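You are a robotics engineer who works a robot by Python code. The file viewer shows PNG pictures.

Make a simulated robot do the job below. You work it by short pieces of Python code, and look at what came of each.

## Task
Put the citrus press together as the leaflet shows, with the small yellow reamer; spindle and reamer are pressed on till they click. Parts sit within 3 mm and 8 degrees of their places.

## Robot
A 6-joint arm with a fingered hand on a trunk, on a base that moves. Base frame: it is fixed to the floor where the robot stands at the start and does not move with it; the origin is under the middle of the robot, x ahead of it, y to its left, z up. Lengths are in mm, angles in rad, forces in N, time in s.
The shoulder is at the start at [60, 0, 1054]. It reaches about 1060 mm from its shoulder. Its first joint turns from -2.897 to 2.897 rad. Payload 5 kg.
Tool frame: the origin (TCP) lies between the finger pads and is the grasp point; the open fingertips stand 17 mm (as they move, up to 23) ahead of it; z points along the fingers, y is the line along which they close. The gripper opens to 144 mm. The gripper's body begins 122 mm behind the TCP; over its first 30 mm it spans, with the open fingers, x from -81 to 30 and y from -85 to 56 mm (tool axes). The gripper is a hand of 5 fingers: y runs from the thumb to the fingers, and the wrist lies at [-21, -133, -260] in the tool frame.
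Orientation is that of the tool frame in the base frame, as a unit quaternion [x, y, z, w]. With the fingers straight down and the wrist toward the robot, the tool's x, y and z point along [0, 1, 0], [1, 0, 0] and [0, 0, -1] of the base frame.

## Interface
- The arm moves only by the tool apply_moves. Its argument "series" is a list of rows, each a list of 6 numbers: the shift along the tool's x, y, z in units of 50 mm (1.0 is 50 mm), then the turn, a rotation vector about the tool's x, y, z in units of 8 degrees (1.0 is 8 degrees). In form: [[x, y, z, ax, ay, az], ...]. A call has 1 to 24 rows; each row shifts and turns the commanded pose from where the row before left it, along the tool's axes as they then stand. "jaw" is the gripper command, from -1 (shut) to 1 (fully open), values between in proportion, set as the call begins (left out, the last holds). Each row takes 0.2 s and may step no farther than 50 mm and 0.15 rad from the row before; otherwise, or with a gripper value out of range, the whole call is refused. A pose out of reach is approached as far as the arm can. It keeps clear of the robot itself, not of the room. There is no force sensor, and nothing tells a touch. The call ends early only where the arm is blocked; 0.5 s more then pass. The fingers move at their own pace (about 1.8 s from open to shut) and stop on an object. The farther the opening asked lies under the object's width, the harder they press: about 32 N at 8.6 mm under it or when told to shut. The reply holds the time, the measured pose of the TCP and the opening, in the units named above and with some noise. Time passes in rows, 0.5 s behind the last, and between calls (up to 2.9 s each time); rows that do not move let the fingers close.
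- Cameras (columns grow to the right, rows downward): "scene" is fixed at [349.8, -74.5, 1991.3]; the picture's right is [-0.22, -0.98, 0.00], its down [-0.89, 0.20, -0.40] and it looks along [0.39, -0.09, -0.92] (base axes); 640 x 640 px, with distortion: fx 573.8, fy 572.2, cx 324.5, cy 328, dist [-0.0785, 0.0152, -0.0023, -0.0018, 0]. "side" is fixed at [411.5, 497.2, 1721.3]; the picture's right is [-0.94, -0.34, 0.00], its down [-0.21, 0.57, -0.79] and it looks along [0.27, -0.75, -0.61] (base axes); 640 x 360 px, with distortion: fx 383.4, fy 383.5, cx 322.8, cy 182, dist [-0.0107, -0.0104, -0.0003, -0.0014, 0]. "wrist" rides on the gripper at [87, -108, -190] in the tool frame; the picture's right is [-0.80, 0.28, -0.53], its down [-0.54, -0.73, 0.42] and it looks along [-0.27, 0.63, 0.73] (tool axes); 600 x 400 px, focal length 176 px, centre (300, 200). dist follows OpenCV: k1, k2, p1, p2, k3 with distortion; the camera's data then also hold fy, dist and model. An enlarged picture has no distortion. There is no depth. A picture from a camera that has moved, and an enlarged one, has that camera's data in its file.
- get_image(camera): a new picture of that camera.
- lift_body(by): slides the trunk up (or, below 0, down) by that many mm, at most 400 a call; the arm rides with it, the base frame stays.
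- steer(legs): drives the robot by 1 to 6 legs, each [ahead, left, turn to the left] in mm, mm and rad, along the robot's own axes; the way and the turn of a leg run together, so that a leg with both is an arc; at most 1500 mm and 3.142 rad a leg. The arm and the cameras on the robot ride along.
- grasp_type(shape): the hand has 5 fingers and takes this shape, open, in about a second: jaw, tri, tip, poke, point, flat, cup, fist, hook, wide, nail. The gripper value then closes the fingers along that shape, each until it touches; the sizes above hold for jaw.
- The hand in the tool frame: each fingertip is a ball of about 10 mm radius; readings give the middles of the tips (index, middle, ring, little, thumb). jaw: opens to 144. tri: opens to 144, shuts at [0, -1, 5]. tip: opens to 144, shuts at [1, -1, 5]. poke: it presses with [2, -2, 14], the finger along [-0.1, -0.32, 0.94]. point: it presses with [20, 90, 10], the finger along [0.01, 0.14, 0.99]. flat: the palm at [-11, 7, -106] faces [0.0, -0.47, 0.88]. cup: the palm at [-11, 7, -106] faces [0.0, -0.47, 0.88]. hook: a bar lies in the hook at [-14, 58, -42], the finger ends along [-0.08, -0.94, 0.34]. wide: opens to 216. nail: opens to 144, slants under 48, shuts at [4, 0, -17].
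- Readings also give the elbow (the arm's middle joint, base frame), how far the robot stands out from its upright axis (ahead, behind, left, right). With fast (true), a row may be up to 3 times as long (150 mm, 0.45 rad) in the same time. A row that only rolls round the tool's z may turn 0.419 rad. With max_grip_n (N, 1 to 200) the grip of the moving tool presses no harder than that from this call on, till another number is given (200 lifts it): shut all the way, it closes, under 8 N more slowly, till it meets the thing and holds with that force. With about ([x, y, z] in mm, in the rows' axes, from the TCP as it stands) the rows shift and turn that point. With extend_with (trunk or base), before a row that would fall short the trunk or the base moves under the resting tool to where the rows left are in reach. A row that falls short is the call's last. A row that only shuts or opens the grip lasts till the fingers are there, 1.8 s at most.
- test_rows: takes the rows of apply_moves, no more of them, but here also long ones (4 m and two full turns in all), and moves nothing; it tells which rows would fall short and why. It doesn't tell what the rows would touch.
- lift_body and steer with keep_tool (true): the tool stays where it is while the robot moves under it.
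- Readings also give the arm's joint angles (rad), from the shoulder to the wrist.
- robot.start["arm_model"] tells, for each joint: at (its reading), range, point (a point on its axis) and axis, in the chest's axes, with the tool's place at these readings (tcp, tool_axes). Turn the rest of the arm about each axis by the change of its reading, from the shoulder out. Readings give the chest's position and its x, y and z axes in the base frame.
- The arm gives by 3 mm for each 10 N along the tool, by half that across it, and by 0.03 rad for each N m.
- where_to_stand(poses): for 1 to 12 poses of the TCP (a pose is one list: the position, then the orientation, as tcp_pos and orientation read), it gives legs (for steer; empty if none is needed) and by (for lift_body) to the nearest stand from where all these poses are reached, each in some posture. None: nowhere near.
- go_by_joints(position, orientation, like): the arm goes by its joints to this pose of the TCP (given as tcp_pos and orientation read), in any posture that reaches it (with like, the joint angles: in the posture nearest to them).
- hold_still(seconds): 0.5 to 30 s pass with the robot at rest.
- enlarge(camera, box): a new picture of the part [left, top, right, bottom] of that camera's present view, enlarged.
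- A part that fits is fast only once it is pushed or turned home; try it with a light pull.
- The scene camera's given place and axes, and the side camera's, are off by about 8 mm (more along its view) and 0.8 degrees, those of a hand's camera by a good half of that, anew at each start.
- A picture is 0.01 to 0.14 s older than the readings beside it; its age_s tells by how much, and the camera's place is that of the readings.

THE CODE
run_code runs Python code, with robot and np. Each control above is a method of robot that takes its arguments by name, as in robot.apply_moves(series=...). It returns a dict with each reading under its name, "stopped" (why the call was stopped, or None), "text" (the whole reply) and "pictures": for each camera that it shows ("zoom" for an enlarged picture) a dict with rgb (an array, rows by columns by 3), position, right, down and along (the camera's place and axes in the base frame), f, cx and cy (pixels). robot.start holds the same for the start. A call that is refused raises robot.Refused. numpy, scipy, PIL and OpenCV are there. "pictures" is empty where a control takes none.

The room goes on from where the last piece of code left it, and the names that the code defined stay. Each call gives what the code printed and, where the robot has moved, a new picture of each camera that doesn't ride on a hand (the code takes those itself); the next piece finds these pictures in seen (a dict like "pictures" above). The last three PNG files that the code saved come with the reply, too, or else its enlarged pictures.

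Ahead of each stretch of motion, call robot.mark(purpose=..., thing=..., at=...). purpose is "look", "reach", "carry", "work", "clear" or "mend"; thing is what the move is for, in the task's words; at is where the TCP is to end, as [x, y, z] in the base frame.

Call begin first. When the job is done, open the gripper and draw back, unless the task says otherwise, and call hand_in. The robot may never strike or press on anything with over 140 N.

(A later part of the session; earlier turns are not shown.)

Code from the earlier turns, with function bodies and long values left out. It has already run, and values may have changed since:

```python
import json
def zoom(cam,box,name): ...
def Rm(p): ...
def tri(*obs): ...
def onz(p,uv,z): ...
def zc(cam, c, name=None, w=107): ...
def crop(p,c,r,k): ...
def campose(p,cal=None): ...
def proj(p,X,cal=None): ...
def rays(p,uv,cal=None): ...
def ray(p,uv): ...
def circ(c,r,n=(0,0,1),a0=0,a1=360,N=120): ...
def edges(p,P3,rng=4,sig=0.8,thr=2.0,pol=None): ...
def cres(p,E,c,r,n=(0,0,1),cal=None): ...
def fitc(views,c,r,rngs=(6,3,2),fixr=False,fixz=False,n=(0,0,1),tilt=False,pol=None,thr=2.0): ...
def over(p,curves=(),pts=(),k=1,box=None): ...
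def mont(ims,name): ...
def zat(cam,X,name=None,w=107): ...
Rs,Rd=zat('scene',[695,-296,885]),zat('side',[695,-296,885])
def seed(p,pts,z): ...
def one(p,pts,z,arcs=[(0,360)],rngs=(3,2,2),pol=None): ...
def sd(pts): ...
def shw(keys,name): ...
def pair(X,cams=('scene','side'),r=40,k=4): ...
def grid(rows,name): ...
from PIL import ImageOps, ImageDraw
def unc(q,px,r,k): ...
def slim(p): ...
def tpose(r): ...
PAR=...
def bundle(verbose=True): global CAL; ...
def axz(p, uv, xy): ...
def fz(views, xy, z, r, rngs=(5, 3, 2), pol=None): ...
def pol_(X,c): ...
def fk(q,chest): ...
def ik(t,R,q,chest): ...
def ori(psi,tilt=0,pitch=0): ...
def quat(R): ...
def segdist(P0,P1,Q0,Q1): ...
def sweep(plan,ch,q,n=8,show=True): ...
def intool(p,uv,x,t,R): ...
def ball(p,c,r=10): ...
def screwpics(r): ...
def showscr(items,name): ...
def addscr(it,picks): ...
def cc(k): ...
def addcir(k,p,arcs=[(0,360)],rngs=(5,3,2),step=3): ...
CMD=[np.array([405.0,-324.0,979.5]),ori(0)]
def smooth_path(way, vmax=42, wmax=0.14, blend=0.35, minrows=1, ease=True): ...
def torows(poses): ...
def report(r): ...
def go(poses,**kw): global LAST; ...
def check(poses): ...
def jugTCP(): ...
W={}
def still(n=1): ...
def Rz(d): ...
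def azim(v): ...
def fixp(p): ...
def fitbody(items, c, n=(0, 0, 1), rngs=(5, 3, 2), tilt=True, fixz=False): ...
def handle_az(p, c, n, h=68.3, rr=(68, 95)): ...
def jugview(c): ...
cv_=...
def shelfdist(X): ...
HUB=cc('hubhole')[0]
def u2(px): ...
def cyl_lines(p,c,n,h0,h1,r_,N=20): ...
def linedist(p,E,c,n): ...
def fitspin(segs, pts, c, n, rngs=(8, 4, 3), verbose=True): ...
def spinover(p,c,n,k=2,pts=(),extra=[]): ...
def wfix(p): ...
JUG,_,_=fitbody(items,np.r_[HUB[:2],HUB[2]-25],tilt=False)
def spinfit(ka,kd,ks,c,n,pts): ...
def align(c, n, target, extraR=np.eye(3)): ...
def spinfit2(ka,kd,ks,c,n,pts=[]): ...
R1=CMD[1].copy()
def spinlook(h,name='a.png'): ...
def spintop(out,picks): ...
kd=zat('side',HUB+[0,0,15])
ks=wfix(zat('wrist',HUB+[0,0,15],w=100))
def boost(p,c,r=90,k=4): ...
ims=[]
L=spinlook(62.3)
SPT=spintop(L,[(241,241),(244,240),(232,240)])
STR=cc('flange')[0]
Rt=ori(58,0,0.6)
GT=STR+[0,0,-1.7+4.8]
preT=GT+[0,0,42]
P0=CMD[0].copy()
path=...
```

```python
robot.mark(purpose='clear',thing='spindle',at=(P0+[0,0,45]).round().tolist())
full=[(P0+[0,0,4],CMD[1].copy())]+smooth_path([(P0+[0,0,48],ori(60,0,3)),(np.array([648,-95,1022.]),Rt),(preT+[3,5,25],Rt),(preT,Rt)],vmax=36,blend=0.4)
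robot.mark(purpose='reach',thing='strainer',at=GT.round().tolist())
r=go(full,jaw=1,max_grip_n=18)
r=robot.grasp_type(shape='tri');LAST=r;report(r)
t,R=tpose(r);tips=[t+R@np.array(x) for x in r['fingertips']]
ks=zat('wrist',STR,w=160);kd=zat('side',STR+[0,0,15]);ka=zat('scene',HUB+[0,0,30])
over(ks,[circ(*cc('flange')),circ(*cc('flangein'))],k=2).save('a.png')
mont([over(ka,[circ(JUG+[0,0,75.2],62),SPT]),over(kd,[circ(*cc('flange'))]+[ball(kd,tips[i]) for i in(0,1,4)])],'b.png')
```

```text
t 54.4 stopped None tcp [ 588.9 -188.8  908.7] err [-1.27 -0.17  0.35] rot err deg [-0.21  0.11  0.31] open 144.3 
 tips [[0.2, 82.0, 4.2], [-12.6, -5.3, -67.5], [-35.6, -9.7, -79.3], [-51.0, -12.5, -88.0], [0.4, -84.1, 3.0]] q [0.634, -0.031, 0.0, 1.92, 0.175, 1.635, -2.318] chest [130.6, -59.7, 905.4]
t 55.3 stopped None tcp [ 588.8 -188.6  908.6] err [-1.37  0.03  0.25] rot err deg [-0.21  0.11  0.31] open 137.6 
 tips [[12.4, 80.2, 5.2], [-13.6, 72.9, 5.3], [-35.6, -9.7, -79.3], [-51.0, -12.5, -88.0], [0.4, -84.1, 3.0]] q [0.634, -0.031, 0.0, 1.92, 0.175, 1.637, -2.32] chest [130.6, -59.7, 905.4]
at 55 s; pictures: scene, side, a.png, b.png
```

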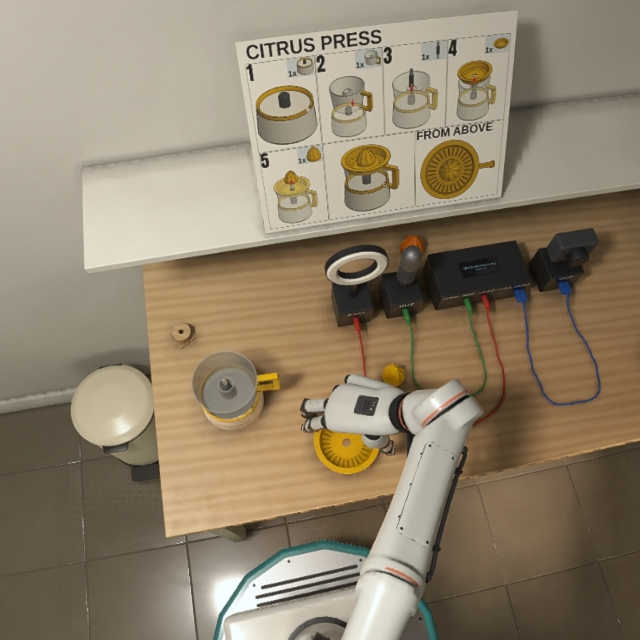

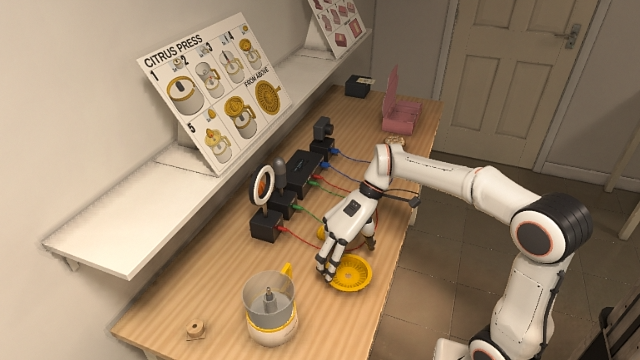

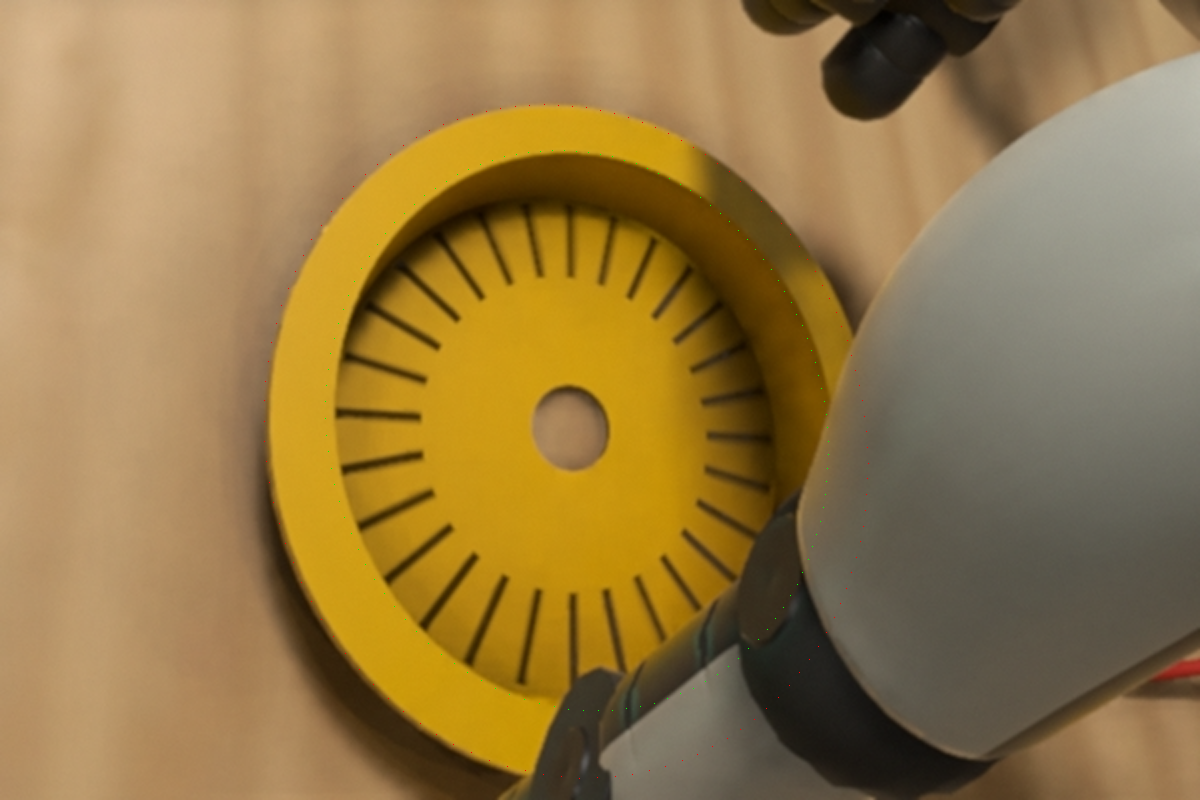

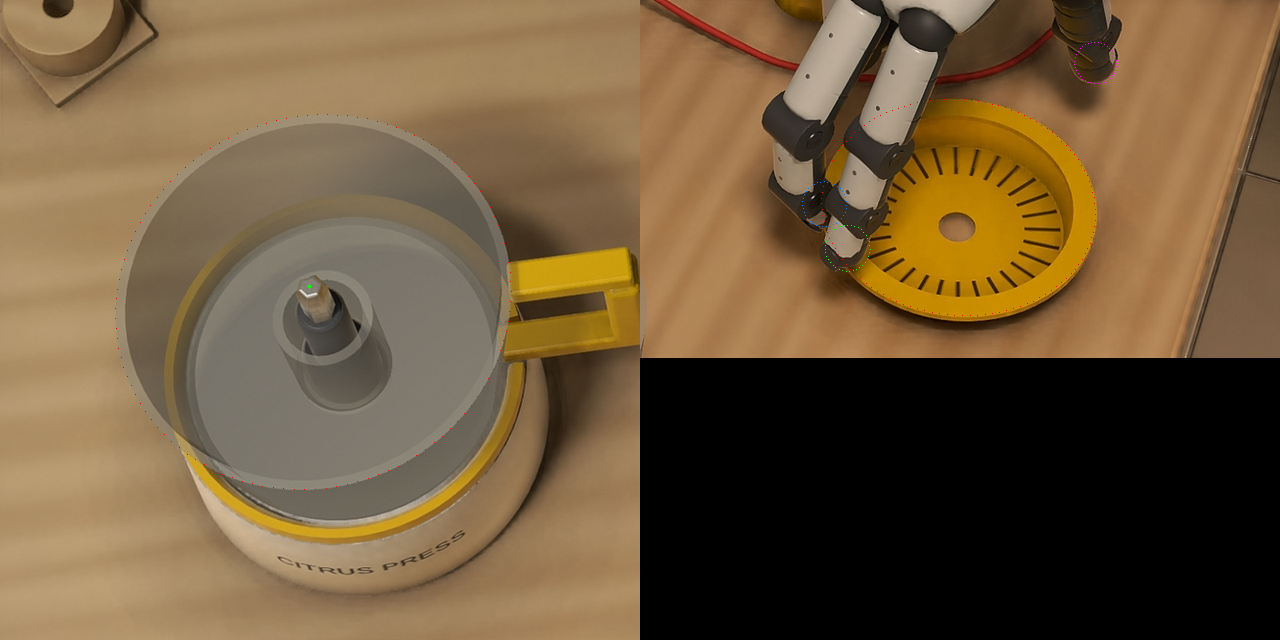

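```python
import re
txt=robot.test_rows(series=[[0,0,0,0,0,0]])['text'];print(txt)
tp=np.array(json.loads(re.search(r'\[\[.*\]\]',txt).group(0)));rad=np.linalg.norm(tp[:,:2]-STR[:2],axis=1);print(rad)
assert rad[[0,1,4]].min()>79
GT2=GT+[0.8,0,-0.3]
r=go(smooth_path([(GT2,Rt)],vmax=15))
r=go(still(1),jaw=-1,max_grip_n=16)
t,R=tpose(r);tips=[t+R@np.array(x) for x in r['fingertips']]
ks=zat('wrist',STR,w=190);kd=zat('side',STR+[0,0,5]);ka=zat('scene',STR)
cv_=[circ(*cc('flange')),circ(*cc('flangein'))]
over(ks,cv_,k=2).save('a.png');mont([over(ka,cv_),over(kd,cv_)],'b.png');print([tips[i] for i in(0,1,4)])
```

```text
every row is in reach
fingertips at the last pose, as now bent (base frame): [[623.0, -114.0, 904.0], [641.0, -131.0, 904.0], [614.0, -217.0, 987.0], [627.0, -228.0, 996.0], [546.0, -260.0, 905.0]]
[81.53 76.84 37.05 53.91 83.93]
Traceback (most recent call last):
  File "code56", line 5, in <module>
    assert rad[[0,1,4]].min()>79
           ^^^^^^^^^^^^^^^^^^^^^
AssertionError
at 55 s; pictures: scene, side
```

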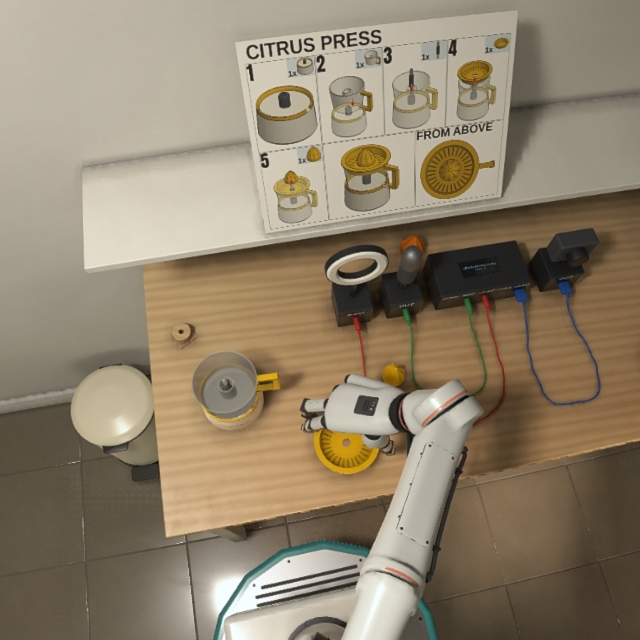

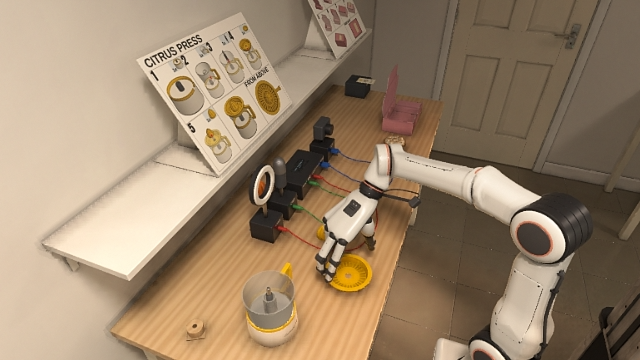

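```python
GT2=GT+[0.8,0,-0.3]
r=go(smooth_path([(GT2+[0,0,17],Rt)],vmax=12),jaw=1)
t,R=tpose(r);tips=np.array([t+R@np.array(x) for x in r['fingertips']]);rad=np.linalg.norm(tips[:,:2]-STR[:2],axis=1);print(rad)
if rad[[0,1,4]].min()>78.5:
    r=go([(GT2+[0,0,z],Rt) for z in(10,3,0)])
    r=go(still(1),jaw=-1,max_grip_n=16)
t,R=tpose(r);tips=[t+R@np.array(x) for x in r['fingertips']]
ks=zat('wrist',STR,w=190);kd=zat('side',STR+[0,0,5]);ka=zat('scene',STR)
cv_=[circ(*cc('flange')),circ(*cc('flangein'))]
over(ks,cv_,k=2).save('a.png');mont([over(ka,cv_),over(kd,cv_)],'b.png');print([tips[i] for i in(0,1,4)])
```

```text
t 56.8 stopped None tcp [ 590.  -188.8  883. ] err [-0.97 -0.17 -0.05] rot err deg [-0.21  0.11  0.31] open 141.6 
 tips [[12.4, 80.2, 5.2], [-12.2, 82.0, 4.3], [-35.6, -9.7, -79.3], [-51.0, -12.5, -88.0], [0.4, -84.1, 3.0]] q [0.635, -0.009, 0.0, 1.958, 0.208, 1.576, -2.334] chest [130.6, -59.8, 905.4]
[80.96 82.69 37.02 52.62 84.32]
t 57.7 stopped None tcp [ 589.9 -188.9  867.1] err [-1.07 -0.27  1.05] rot err deg [-0.18  0.22  0.31] open 141.6 
 tips [[12.4, 80.2, 5.2], [-12.2, 82.0, 4.3], [-35.6, -9.7, -79.3], [-51.0, -12.5, -88.0], [0.4, -84.1, 3.0]] q [0.635, 0.007, 0.0, 1.984, 0.232, 1.532, -2.344] chest [130.6, -59.8, 905.4]
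t 58.8 stopped None tcp [ 589.8 -189.   867.4] err [-1.17 -0.37  1.35] rot err deg [-0.21  0.11  0.31] open 124.4 
 tips [[13.3, 71.9, 6.2], [-11.8, 71.6, 6.6], [-35.2, -9.8, -80.7], [-51.6, -11.0, -90.2], [-0.2, -73.9, 3.9]] q [0.635, 0.007, 0.0, 1.984, 0.232, 1.532, -2.344] chest [130.6, -59.8, 905.4]
[array([ 616.27, -120.8 ,  861.65]), array([ 637.47, -134.24,  861.26]), array([ 551.17, -251.97,  863.03])]
at 59 s; pictures: scene, side, a.png, b.png
```

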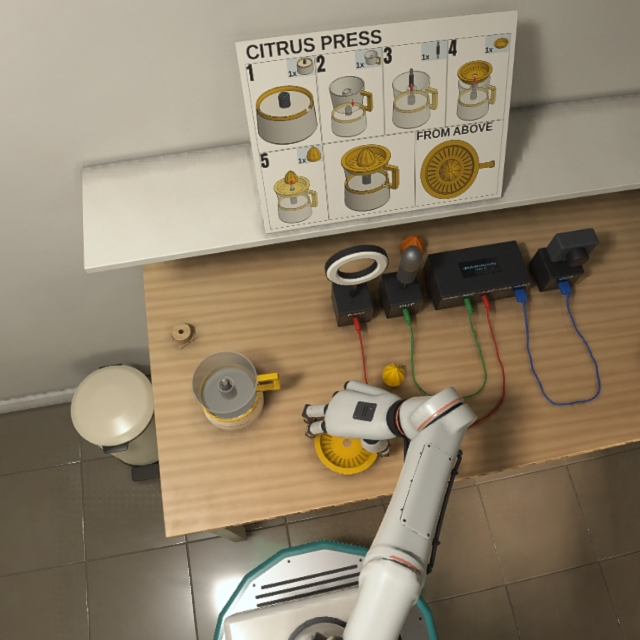

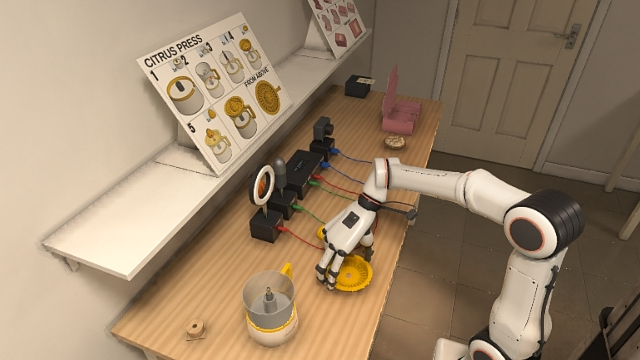

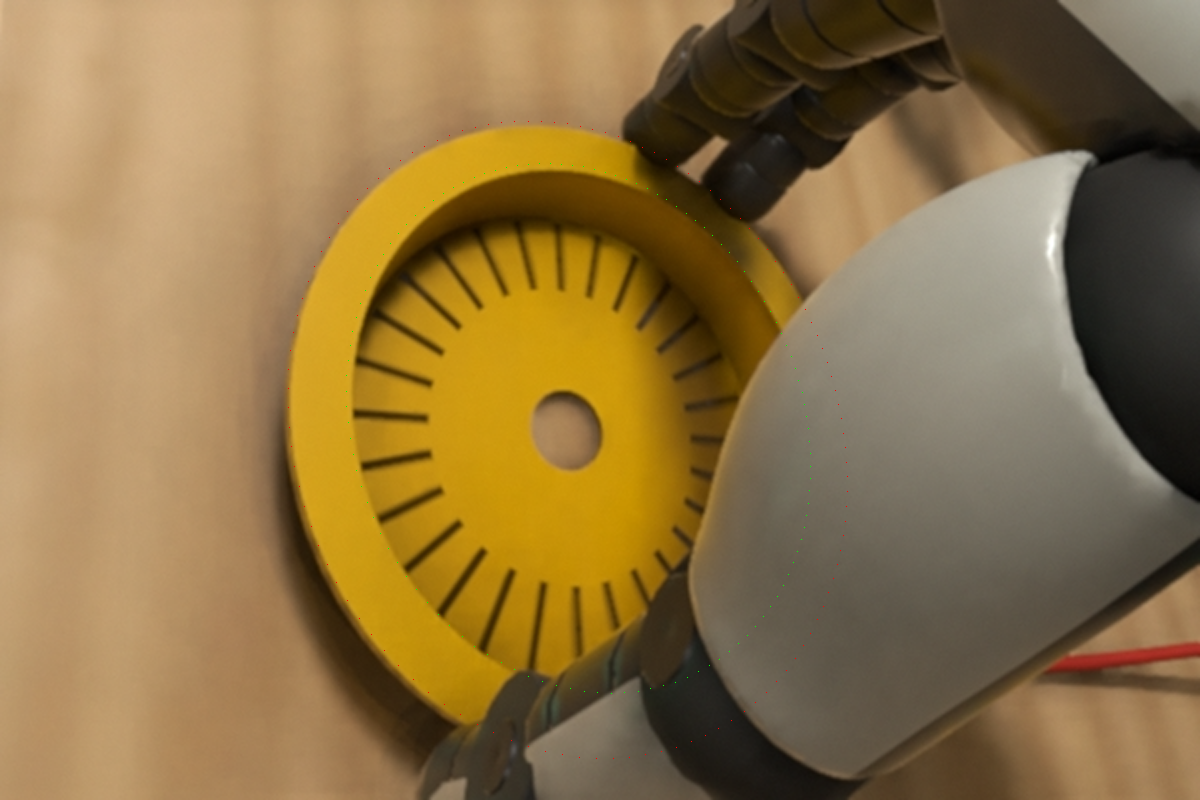

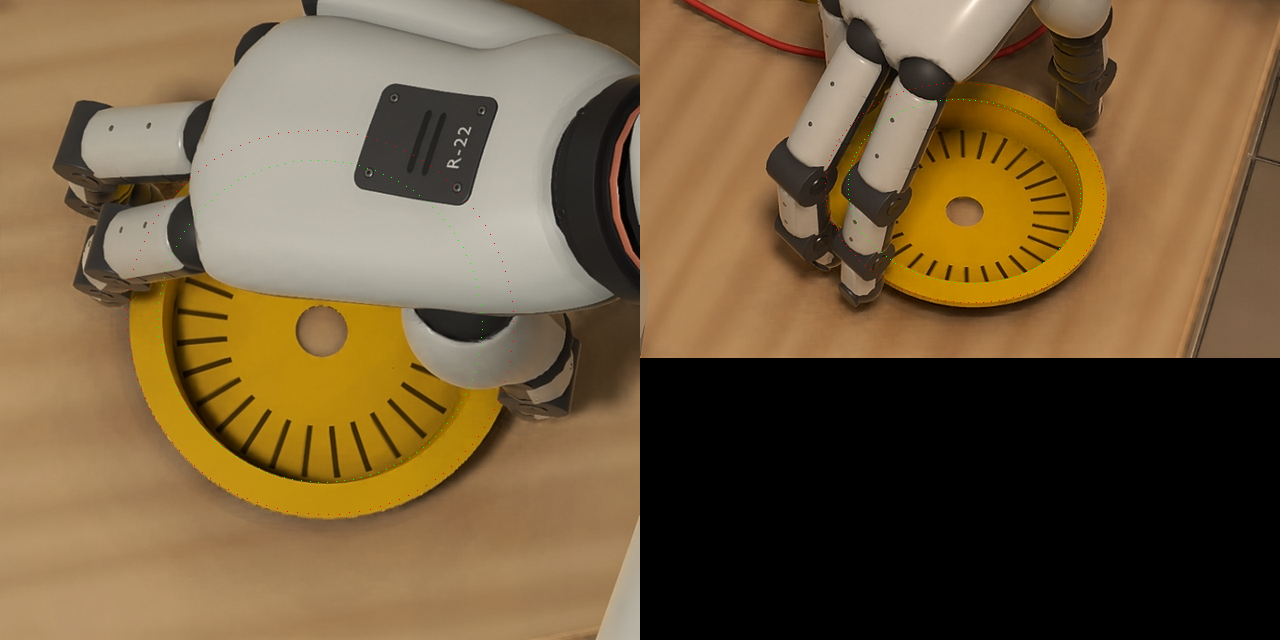

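```python
P0=CMD[0].copy();offT=STR-P0   # flange top centre from the commanded TCP
TBOT=21.4
Ph=np.r_[SPT[:2],SPT[2]+6+TBOT]-offT
path=smooth_path([(P0+[0,0,30],Rt),(np.array([612,-155,990.]),Rt),(np.array([660,-78,1032.]),Rt),(Ph+[-5,-8,6],Rt),(Ph,Rt)],vmax=30,blend=0.45);check(path)
print([(round(np.linalg.norm(p[:2]-HUB[:2])),round(np.linalg.norm(p[:2]-[716,-78])),round(p[2]+offT[2]-TBOT)) for p,_ in path])
robot.mark(purpose='carry',thing='strainer',at=(Ph-[0,0,38]).round().tolist())
r=go(path)
cs=CMD[0]+offT
ks=zat('wrist',cs,w=190);kd=zat('side',cs-[0,0,12]);ka=zat('scene',cs-[0,0,10])
cv_=[circ(cs,65.4),circ(cs,54.8),circ(cs-[0,0,19],8.6,N=30),SPT]
over(ks,cv_,k=2).save('a.png');mont([over(ka,cv_),over(kd,cv_)],'b.png')
```

```text
rows 14 qmin [ 0.09 -0.06  0.    1.52  0.13  1.5  -2.34  0.  ] qmax [ 0.64  0.09  0.    1.98  0.23  1.74 -1.65  0.  ] maxstep 0.07 shelf hand/wrist [ 97.51 243.43]
every row is in reach
fingertips at the last pose, as now bent (base frame): [[750.0, 89.0, 1014.0], [772.0, 76.0, 1014.0], [747.0, -7.0, 1101.0], [760.0, -17.0, 1109.0], [684.0, -42.0, 1015.0]]
[(248, 167, 854), (246, 164, 876), (235, 154, 903), (223, 143, 930), (208, 129, 953), (188, 111, 972), (164, 89, 987), (137, 68, 997), (109, 52, 1003), (81, 48, 1005), (52, 60, 1004), (23, 81, 1002), (6, 95, 999), (1, 100, 995)]
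t 62.1 stopped None tcp [ 725.7   22.6 1017.5] err [ 2.4   0.55 -2.07] rot err deg [-0.26  0.36  0.06] open 122.6 
 tips [[13.3, 71.9, 6.2], [-13.5, 70.9, 6.4], [-35.7, -7.0, -92.8], [-52.9, -8.0, -100.0], [1.1, -74.0, 3.4]] q [0.094, 0.089, 0.0, 1.515, 0.166, 1.508, -1.649] chest [131.1, -59.3, 905.4]
at 62 s; pictures: scene, side, a.png, b.png
```

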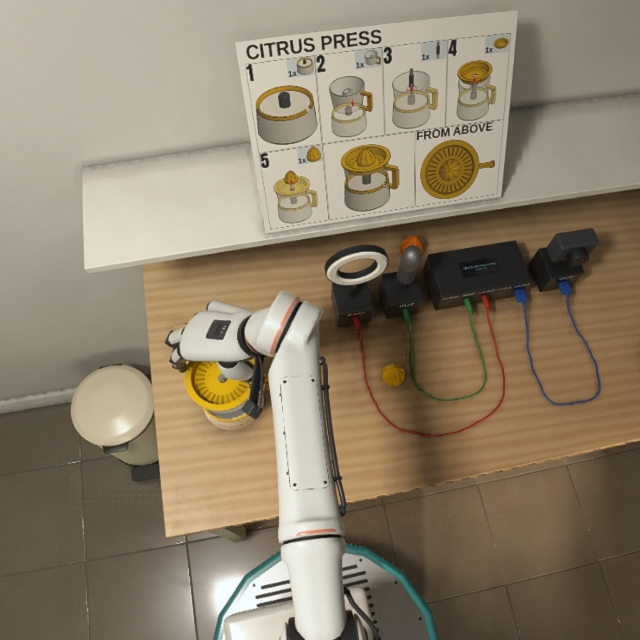

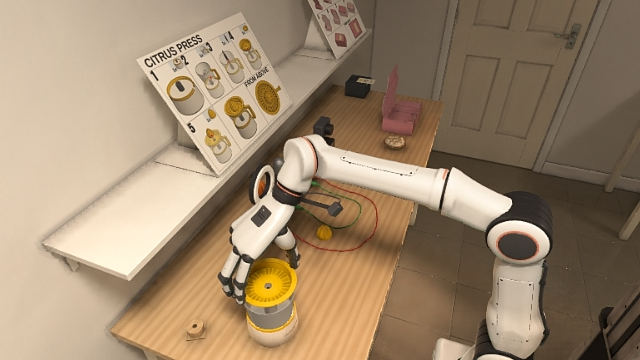

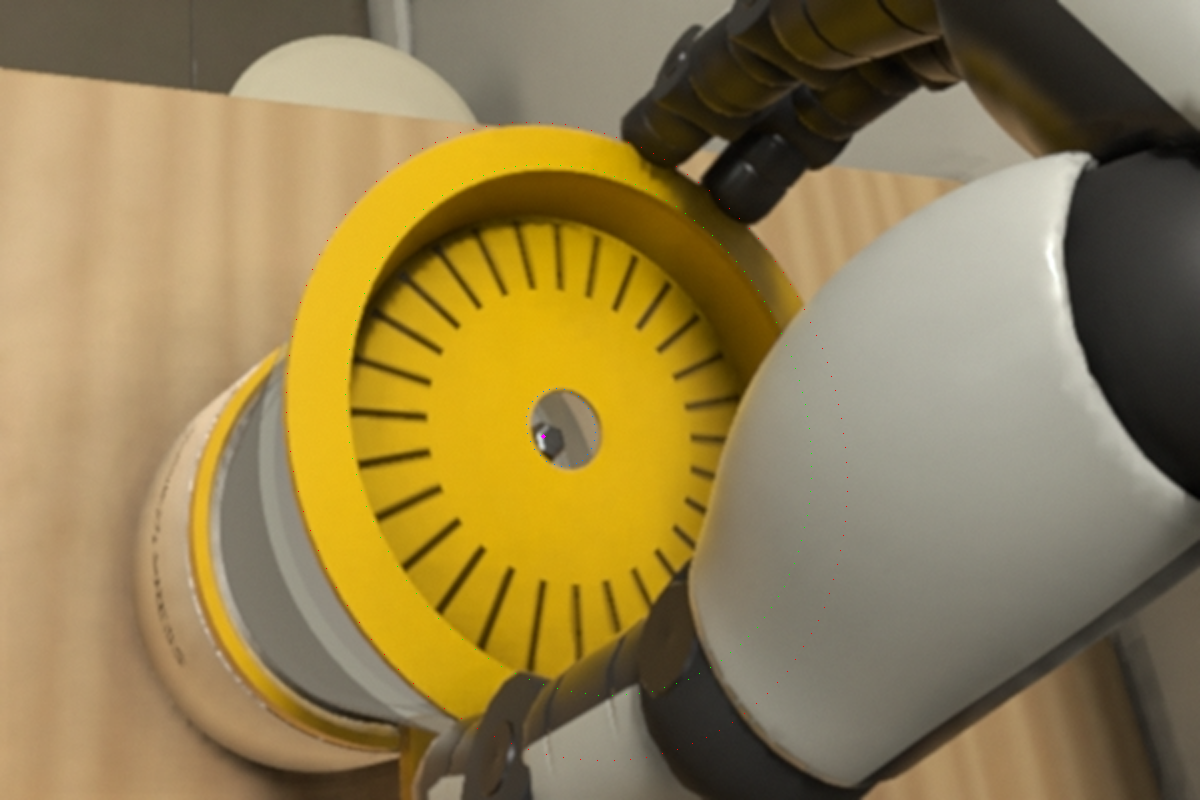

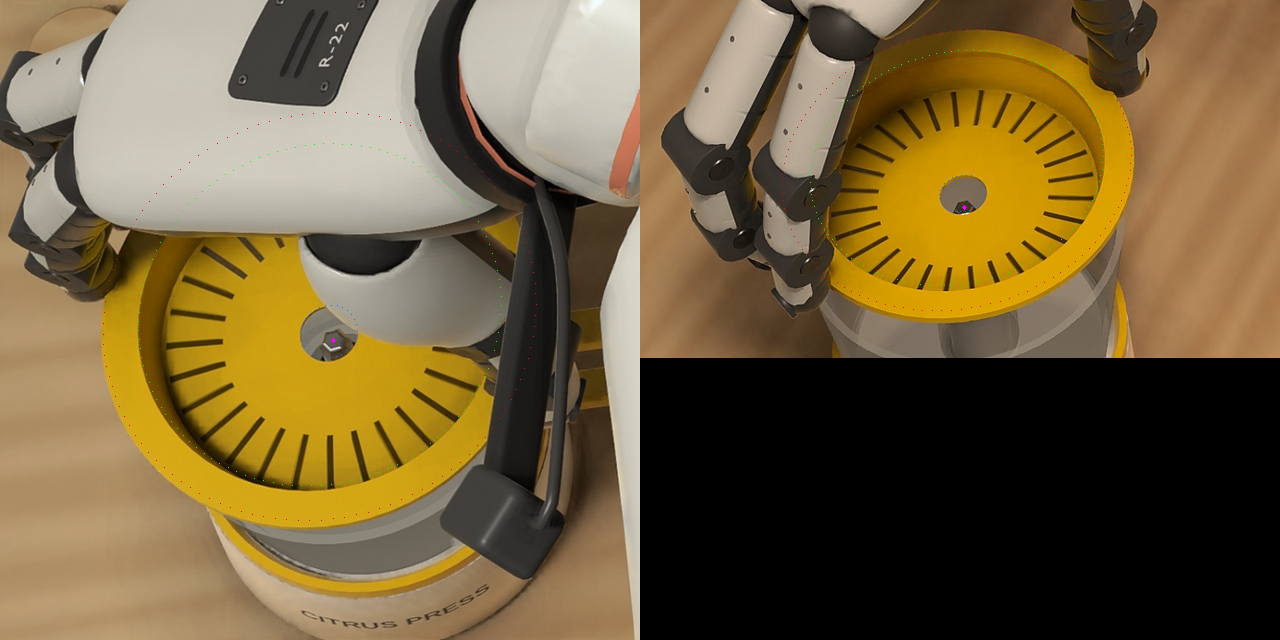

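```python
def strfit(ka,kd,c,tilt=True):
    items=[(ka,0,54.8,[(85,235)],(1,1,0)),(kd,0,54.8,[(-100,10),(100,260)],(1,1,0)),(kd,0,65.4,[(190,235),(265,350)],(0,0,1)),(kd,-19,8.6,[(200,380)],(0,0,-1)),(ka,-19,8.6,[(50,120)],(0,0,-1))]
    return fitbody(items,c,tilt=tilt)
ka=zat('scene',cs-[0,0,10]);kd=zat('side',cs-[0,0,12])
cs2,ns,Es=strfit(ka,kd,cs);print('flange',cs2-SPT,'hole',cs2-20*ns-SPT,'jug axis',JUG[:2]-SPT[:2])
cv_=[circ(cs2,65.4,ns),circ(cs2,54.8,ns),circ(cs2-19*ns,8.6,ns,N=30),SPT]
mont([over(ka,cv_,np.vstack([Es[0],Es[4]])),over(kd,cv_,np.vstack(Es[1:4]))],'b.png')
```

```text
fit [ 721.63   22.68 1015.75] tilt deg [-0.71  0.96] [(50, 0.03), (76, 0.03), (34, 0.18), (56, 0.05), (21, 0.03)]
flange [-0.87  0.64 26.38] hole [-0.62  0.3   6.38] jug axis [0.56 0.32]
at 62 s; pictures: b.png
```

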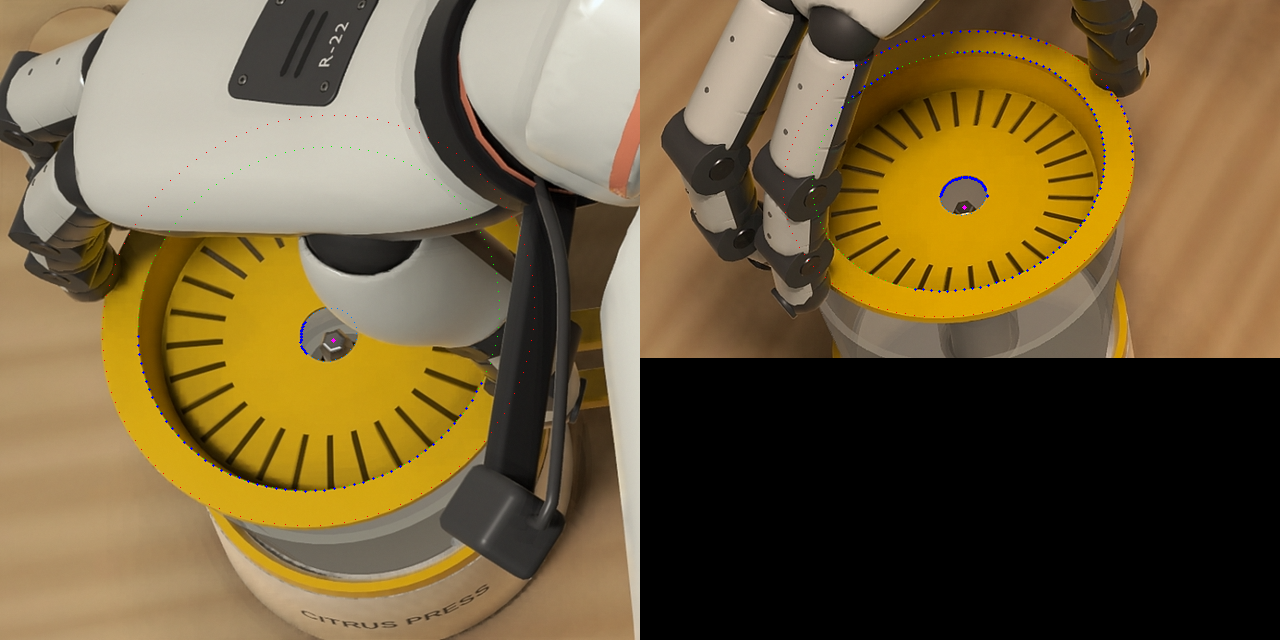

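```python
tgt=np.r_[(SPT[:2]*0.6+JUG[:2]*0.4),JUG[2]+75.2+3.0]
Pa,Ra=align(cs2,ns,tgt);print(tgt,Pa)
h0=CMD[0][2]-Pa[2]
r=go([(Pa+[0,0,z],Ra) for z in(h0-3,h0-9,h0-15,h0-20,11,7,4,1.5,0)])
ka=zat('scene',tgt-[0,0,10]);kd=zat('side',tgt-[0,0,12]);ks=zat('wrist',tgt-[0,0,10],w=190)
cs2,ns,Es=strfit(ka,kd,tgt);print('flange - target',cs2-tgt)
cv_=[circ(cs2,65.4,ns),circ(cs2,54.8,ns),circ(cs2-19*ns,8.6,ns,N=30),SPT]
mont([over(ka,cv_),over(kd,cv_)],'b.png');over(ks,[],k=2).save('a.png')
```

```text
[722.73  22.17 979.65] [724.44  21.47 983.44]
t 64.8 stopped None tcp [725.8  21.2 983.9] err [ 1.36 -0.27  0.46] rot err deg [0.11 0.11 0.21] open 120.9 
 tips [[12.1, 71.1, 5.1], [-12.4, 71.0, 6.0], [-35.6, -5.4, -93.7], [-52.9, -8.0, -100.0], [-0.1, -74.2, 4.5]] q [0.106, 0.098, 0.0, 1.593, 0.23, 1.44, -1.684] chest [131.0, -59.3, 905.4]
fit [722.38  21.52 981.34] tilt deg [ 0.44 -1.1 ] [(49, 0.05), (77, 0.05), (34, 0.24), (39, 0.24), (10, 0.1)]
flange - target [-0.35 -0.65  1.69]
at 65 s; pictures: scene, side, b.png, a.png
```

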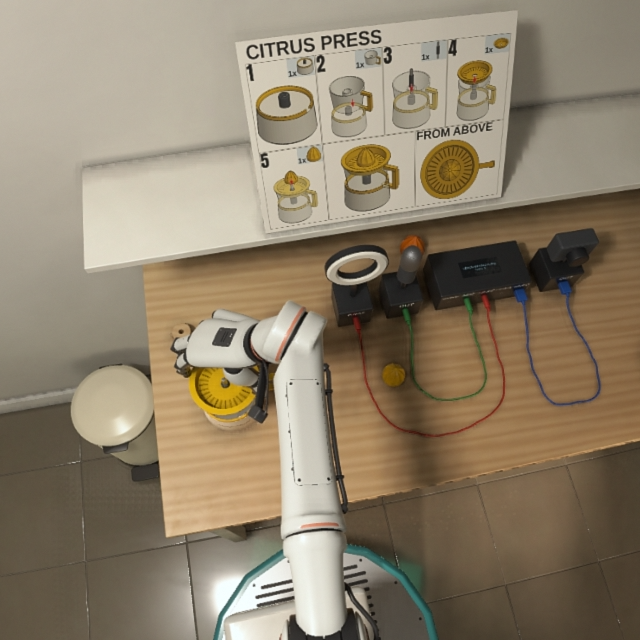

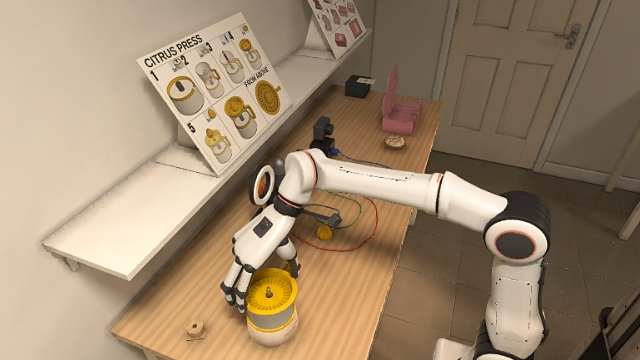

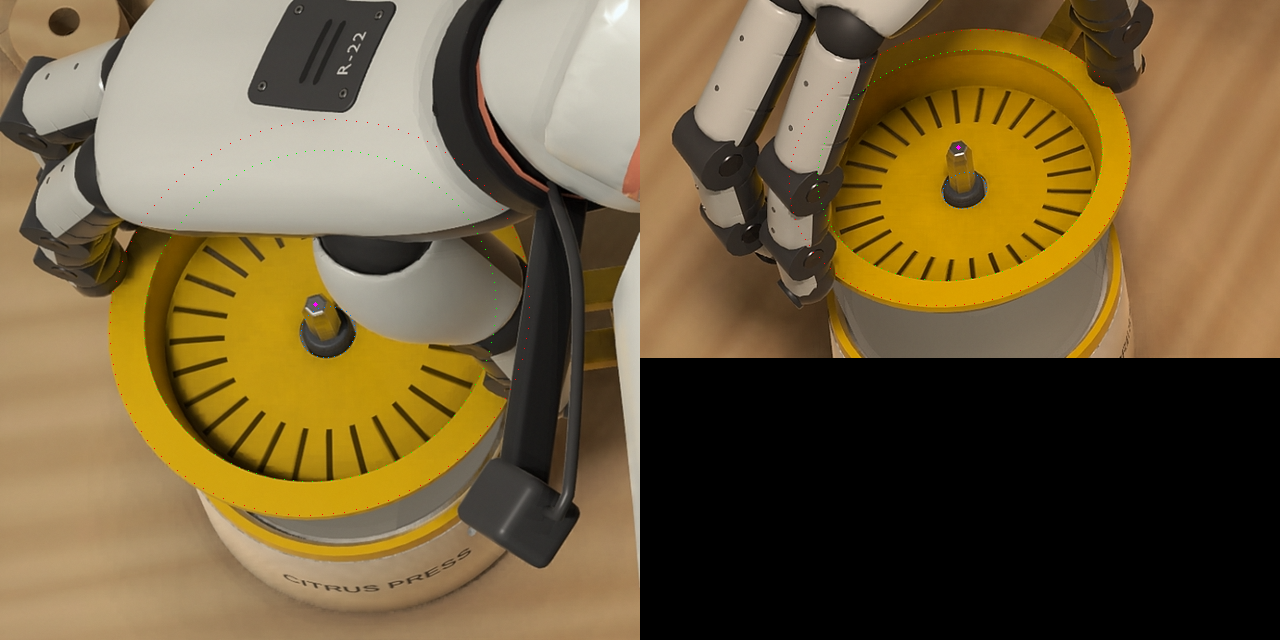

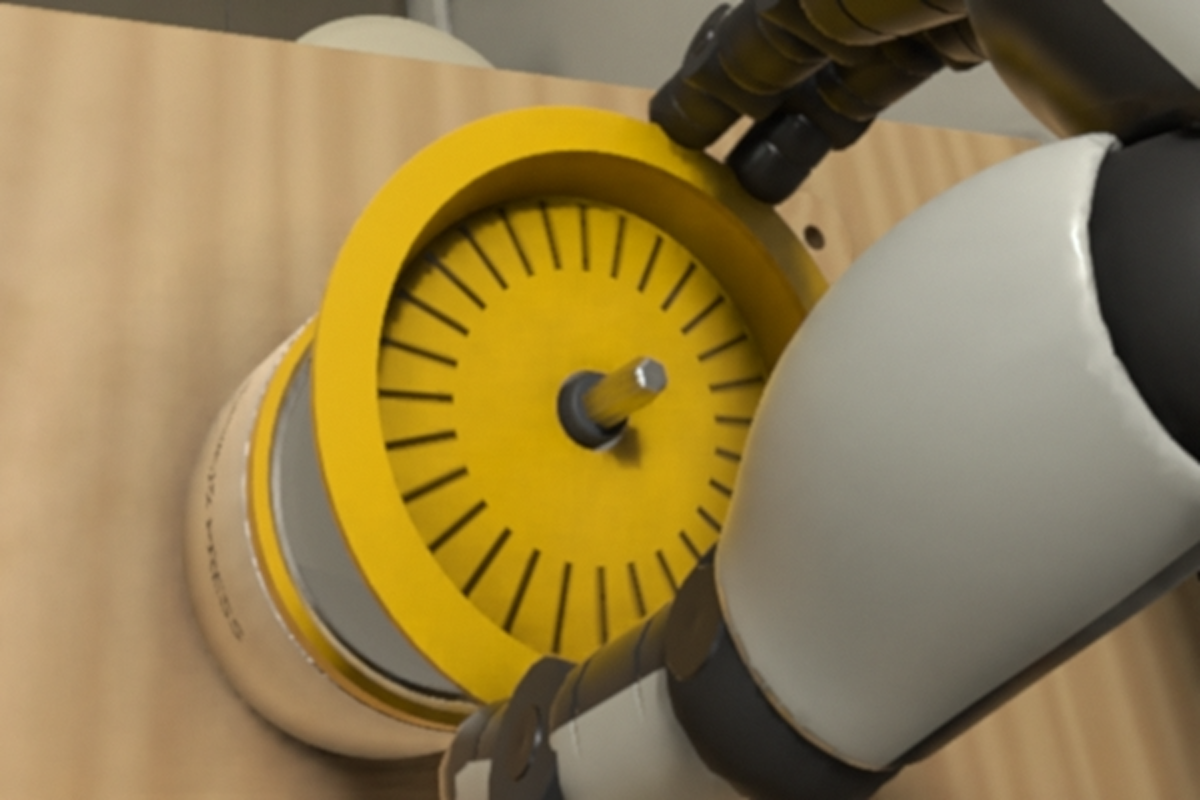

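```python
RM=PAR['p_ream'].copy();TZ=PAR['c_jugrim'][0]-75.2
ka=zat('scene',RM-[0,0,25])
print('base circle',fz([(Rs,[(60,240)]),(Rd,[(40,190)])],RM[:2],TZ,23.5,pol=(0,0,1)),TZ)
f=fitc([(Rs,[(70,230)]),(Rd,[(50,180)])],[*RM[:2],TZ],23.5,pol=(0,0,1));print(f['c'],f['r'],RM)
im=Rs['rgb'].astype(int)
for nm,m in[('green',(im[:,:,1]-im[:,:,0]>25)),('red',(im[:,:,0]-im[:,:,1]>80))]:
    yy,xx=np.nonzero(m);o_,d_=rays(Rs,np.c_[xx,yy]);X=o_+d_*((TZ+2-o_[2])/d_[:,2])[:,None];v=X[:,:2]-RM[:2];rr=np.hypot(*v.T);az=np.degrees(np.arctan2(v[:,1],v[:,0]))
    print(nm,[(a0,round(rr[(az>=a0)&(az<a0+20)].min())) for a0 in range(-180,180,20) if((az>=a0)&(az<a0+20)).any()])
kw0=W.get('ream')
prof=[(0,23.5),(7,23.5),(14,22.3),(21,20),(28,16.5),(35,11.5),(43,2.5)]
mont([over(p,[circ([*RM[:2],TZ+h],r_,N=60) for h,r_ in prof],k=4,box=(p['rgb'].shape[1]/2-100,p['rgb'].shape[0]/2-100,p['rgb'].shape[1]/2+100,p['rgb'].shape[0]/2+100)) for p in(Rs,Rd)],'a.png')
```

```text
base circle (np.float64(842.05), np.float64(23.96), 0.09) 841.8776268176813
[ 710.45 -318.86  842.11] 24.09024544474759 [ 710.23 -318.87  885.1 ]
green [(-140, 47), (-120, 40), (-100, 41), (-80, 44), (-60, 55), (-40, 93)]
red [(0, 128), (20, 80), (40, 64), (60, 59), (80, 59), (100, 59), (120, 63), (140, 76), (160, 100)]
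at 65 s; pictures: a.png
```

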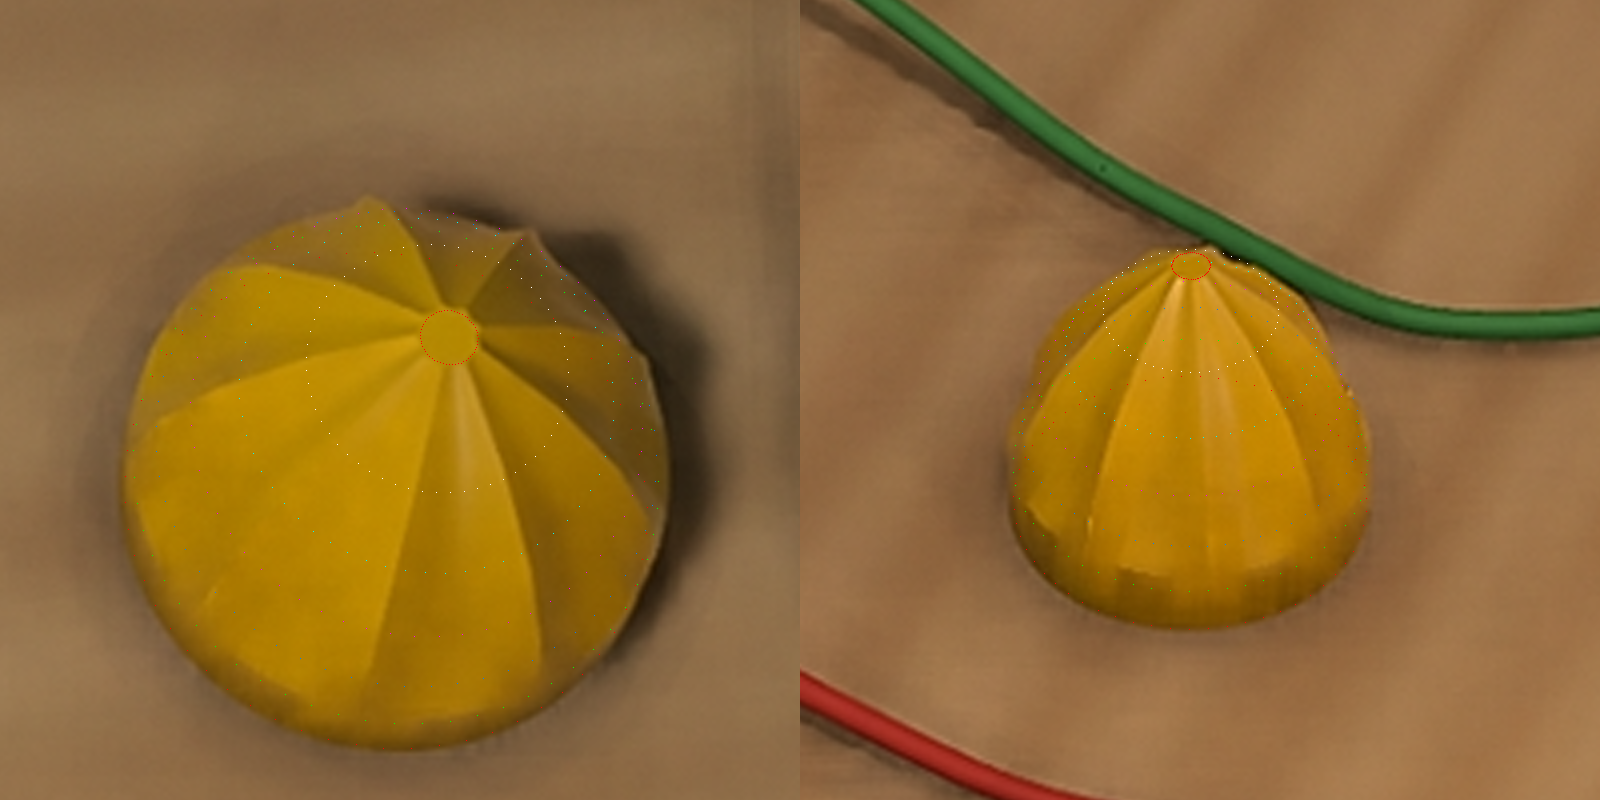

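```python
P0,R0_=CMD[0].copy(),CMD[1].copy()
RM=np.r_[(f['c'][:2]+PAR['p_ream'][:2])/2,842.05]
Rr=ori(30,0,1.2)
GR=RM+[0,0,11.8+4.7]+Rr@[0,0.6,0];preR=GR+[0,0,50]
robot.mark(purpose='clear',thing='strainer',at=(P0+[0,0,36]).round().tolist())
r=go(still(1)+[(P0+[0,0,z],R0_) for z in(6,18,32)],jaw=1)
path=smooth_path([(np.array([722,0,1030.]),Rt),(np.array([712,-200,1022.]),ori(40,0,1)),(preR+[0,8,25],Rr),(preR,Rr)],vmax=40,blend=0.45);check(path)
print([p.round().tolist() for p,_ in path])
robot.mark(purpose='reach',thing='small yellow reamer',at=GR.round().tolist())
r=go(path,jaw=-0.08)
t,R=tpose(r);tips=[t+R@np.array(x) for x in r['fingertips']]
ks=zat('wrist',RM+[0,0,25],w=120)
over(ks,[circ(RM,24),RM+[0,0,43]]+[ball(ks,tips[i]) for i in(0,1,4)],k=2).save('a.png')
ka=zat('scene',tgt-[0,0,10]);kd=zat('side',tgt-[0,0,12])
items=[(ka,0,54.8,[(0,360)],(1,1,0)),(kd,0,54.8,[(0,360)],(1,1,0)),(kd,0,65.4,[(200,380)],(0,0,1)),(ka,0,65.4,[(-80,100)],(0,0,1))]
cs2,ns,Es=fitbody(items,tgt);print('flange - target',cs2-tgt)
cv_=[circ(cs2,65.4,ns),circ(cs2,54.8,ns),circ(cs2-19*ns,8.6,ns,N=30),SPT]
mont([over(ka,cv_),over(kd,cv_)],'b.png')
```

```text
t 70.8 stopped None tcp [ 723.1   20.2 1015.8] err [-1.34 -1.27  0.36] rot err deg [ 0.08 -0.    0.21] open 136.5 
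 tips [[12.3, 82.5, 4.9], [-12.0, 82.0, 5.9], [-34.9, -9.5, -79.0], [-51.4, -12.2, -88.0], [1.6, -82.7, 2.9]] q [0.108, 0.094, 0.0, 1.522, 0.187, 1.517, -1.669] chest [130.9, -59.3, 905.4]
rows 12 qmin [ 0.13  0.08  0.    1.5   0.16  1.36 -1.85  0.  ] qmax [ 0.7   0.27  0.    1.57  0.31  1.58 -1.68  0.  ] maxstep 0.08 shelf hand/wrist [ 96.59 244.13]
every row is in reach
fingertips at the last pose, as now bent (base frame): [[776.0, -267.0, 905.0], [788.0, -289.0, 904.0], [719.0, -356.0, 987.0], [725.0, -371.0, 996.0], [639.0, -360.0, 904.0]]
[[723.0, 9.0, 1024.0], [721.0, -21.0, 1029.0], [719.0, -60.0, 1028.0], [717.0, -99.0, 1026.0], [715.0, -138.0, 1024.0], [713.0, -176.0, 1018.0], [712.0, -211.0, 1005.0], [712.0, -244.0, 987.0], [711.0, -274.0, 963.0], [711.0, -305.0, 938.0], [711.0, -316.0, 918.0], [711.0, -319.0, 909.0]]
t 74.6 stopped None tcp [ 710.6 -317.   909.1] err [-0.26  1.57  0.54] rot err deg [0.22 0.17 0.26] open 66.3 
 tips [[11.9, 42.9, 6.7], [-12.0, 42.8, 6.3], [-35.4, -9.7, -77.1], [-50.9, -12.1, -87.4], [0.3, -44.3, 3.4]] q [0.7, 0.269, 0.0, 1.564, 0.305, 1.368, -1.852] chest [131.1, -59.3, 904.1]
fit [722.13  21.82 979.99] tilt deg [-0.37 -0.12] [(119, 0.08), (119, 0.07), (59, 0.13), (60, 0.2)]
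flange - target [-0.6  -0.36  0.34]
at 75 s; pictures: scene, side, a.png, b.png
```

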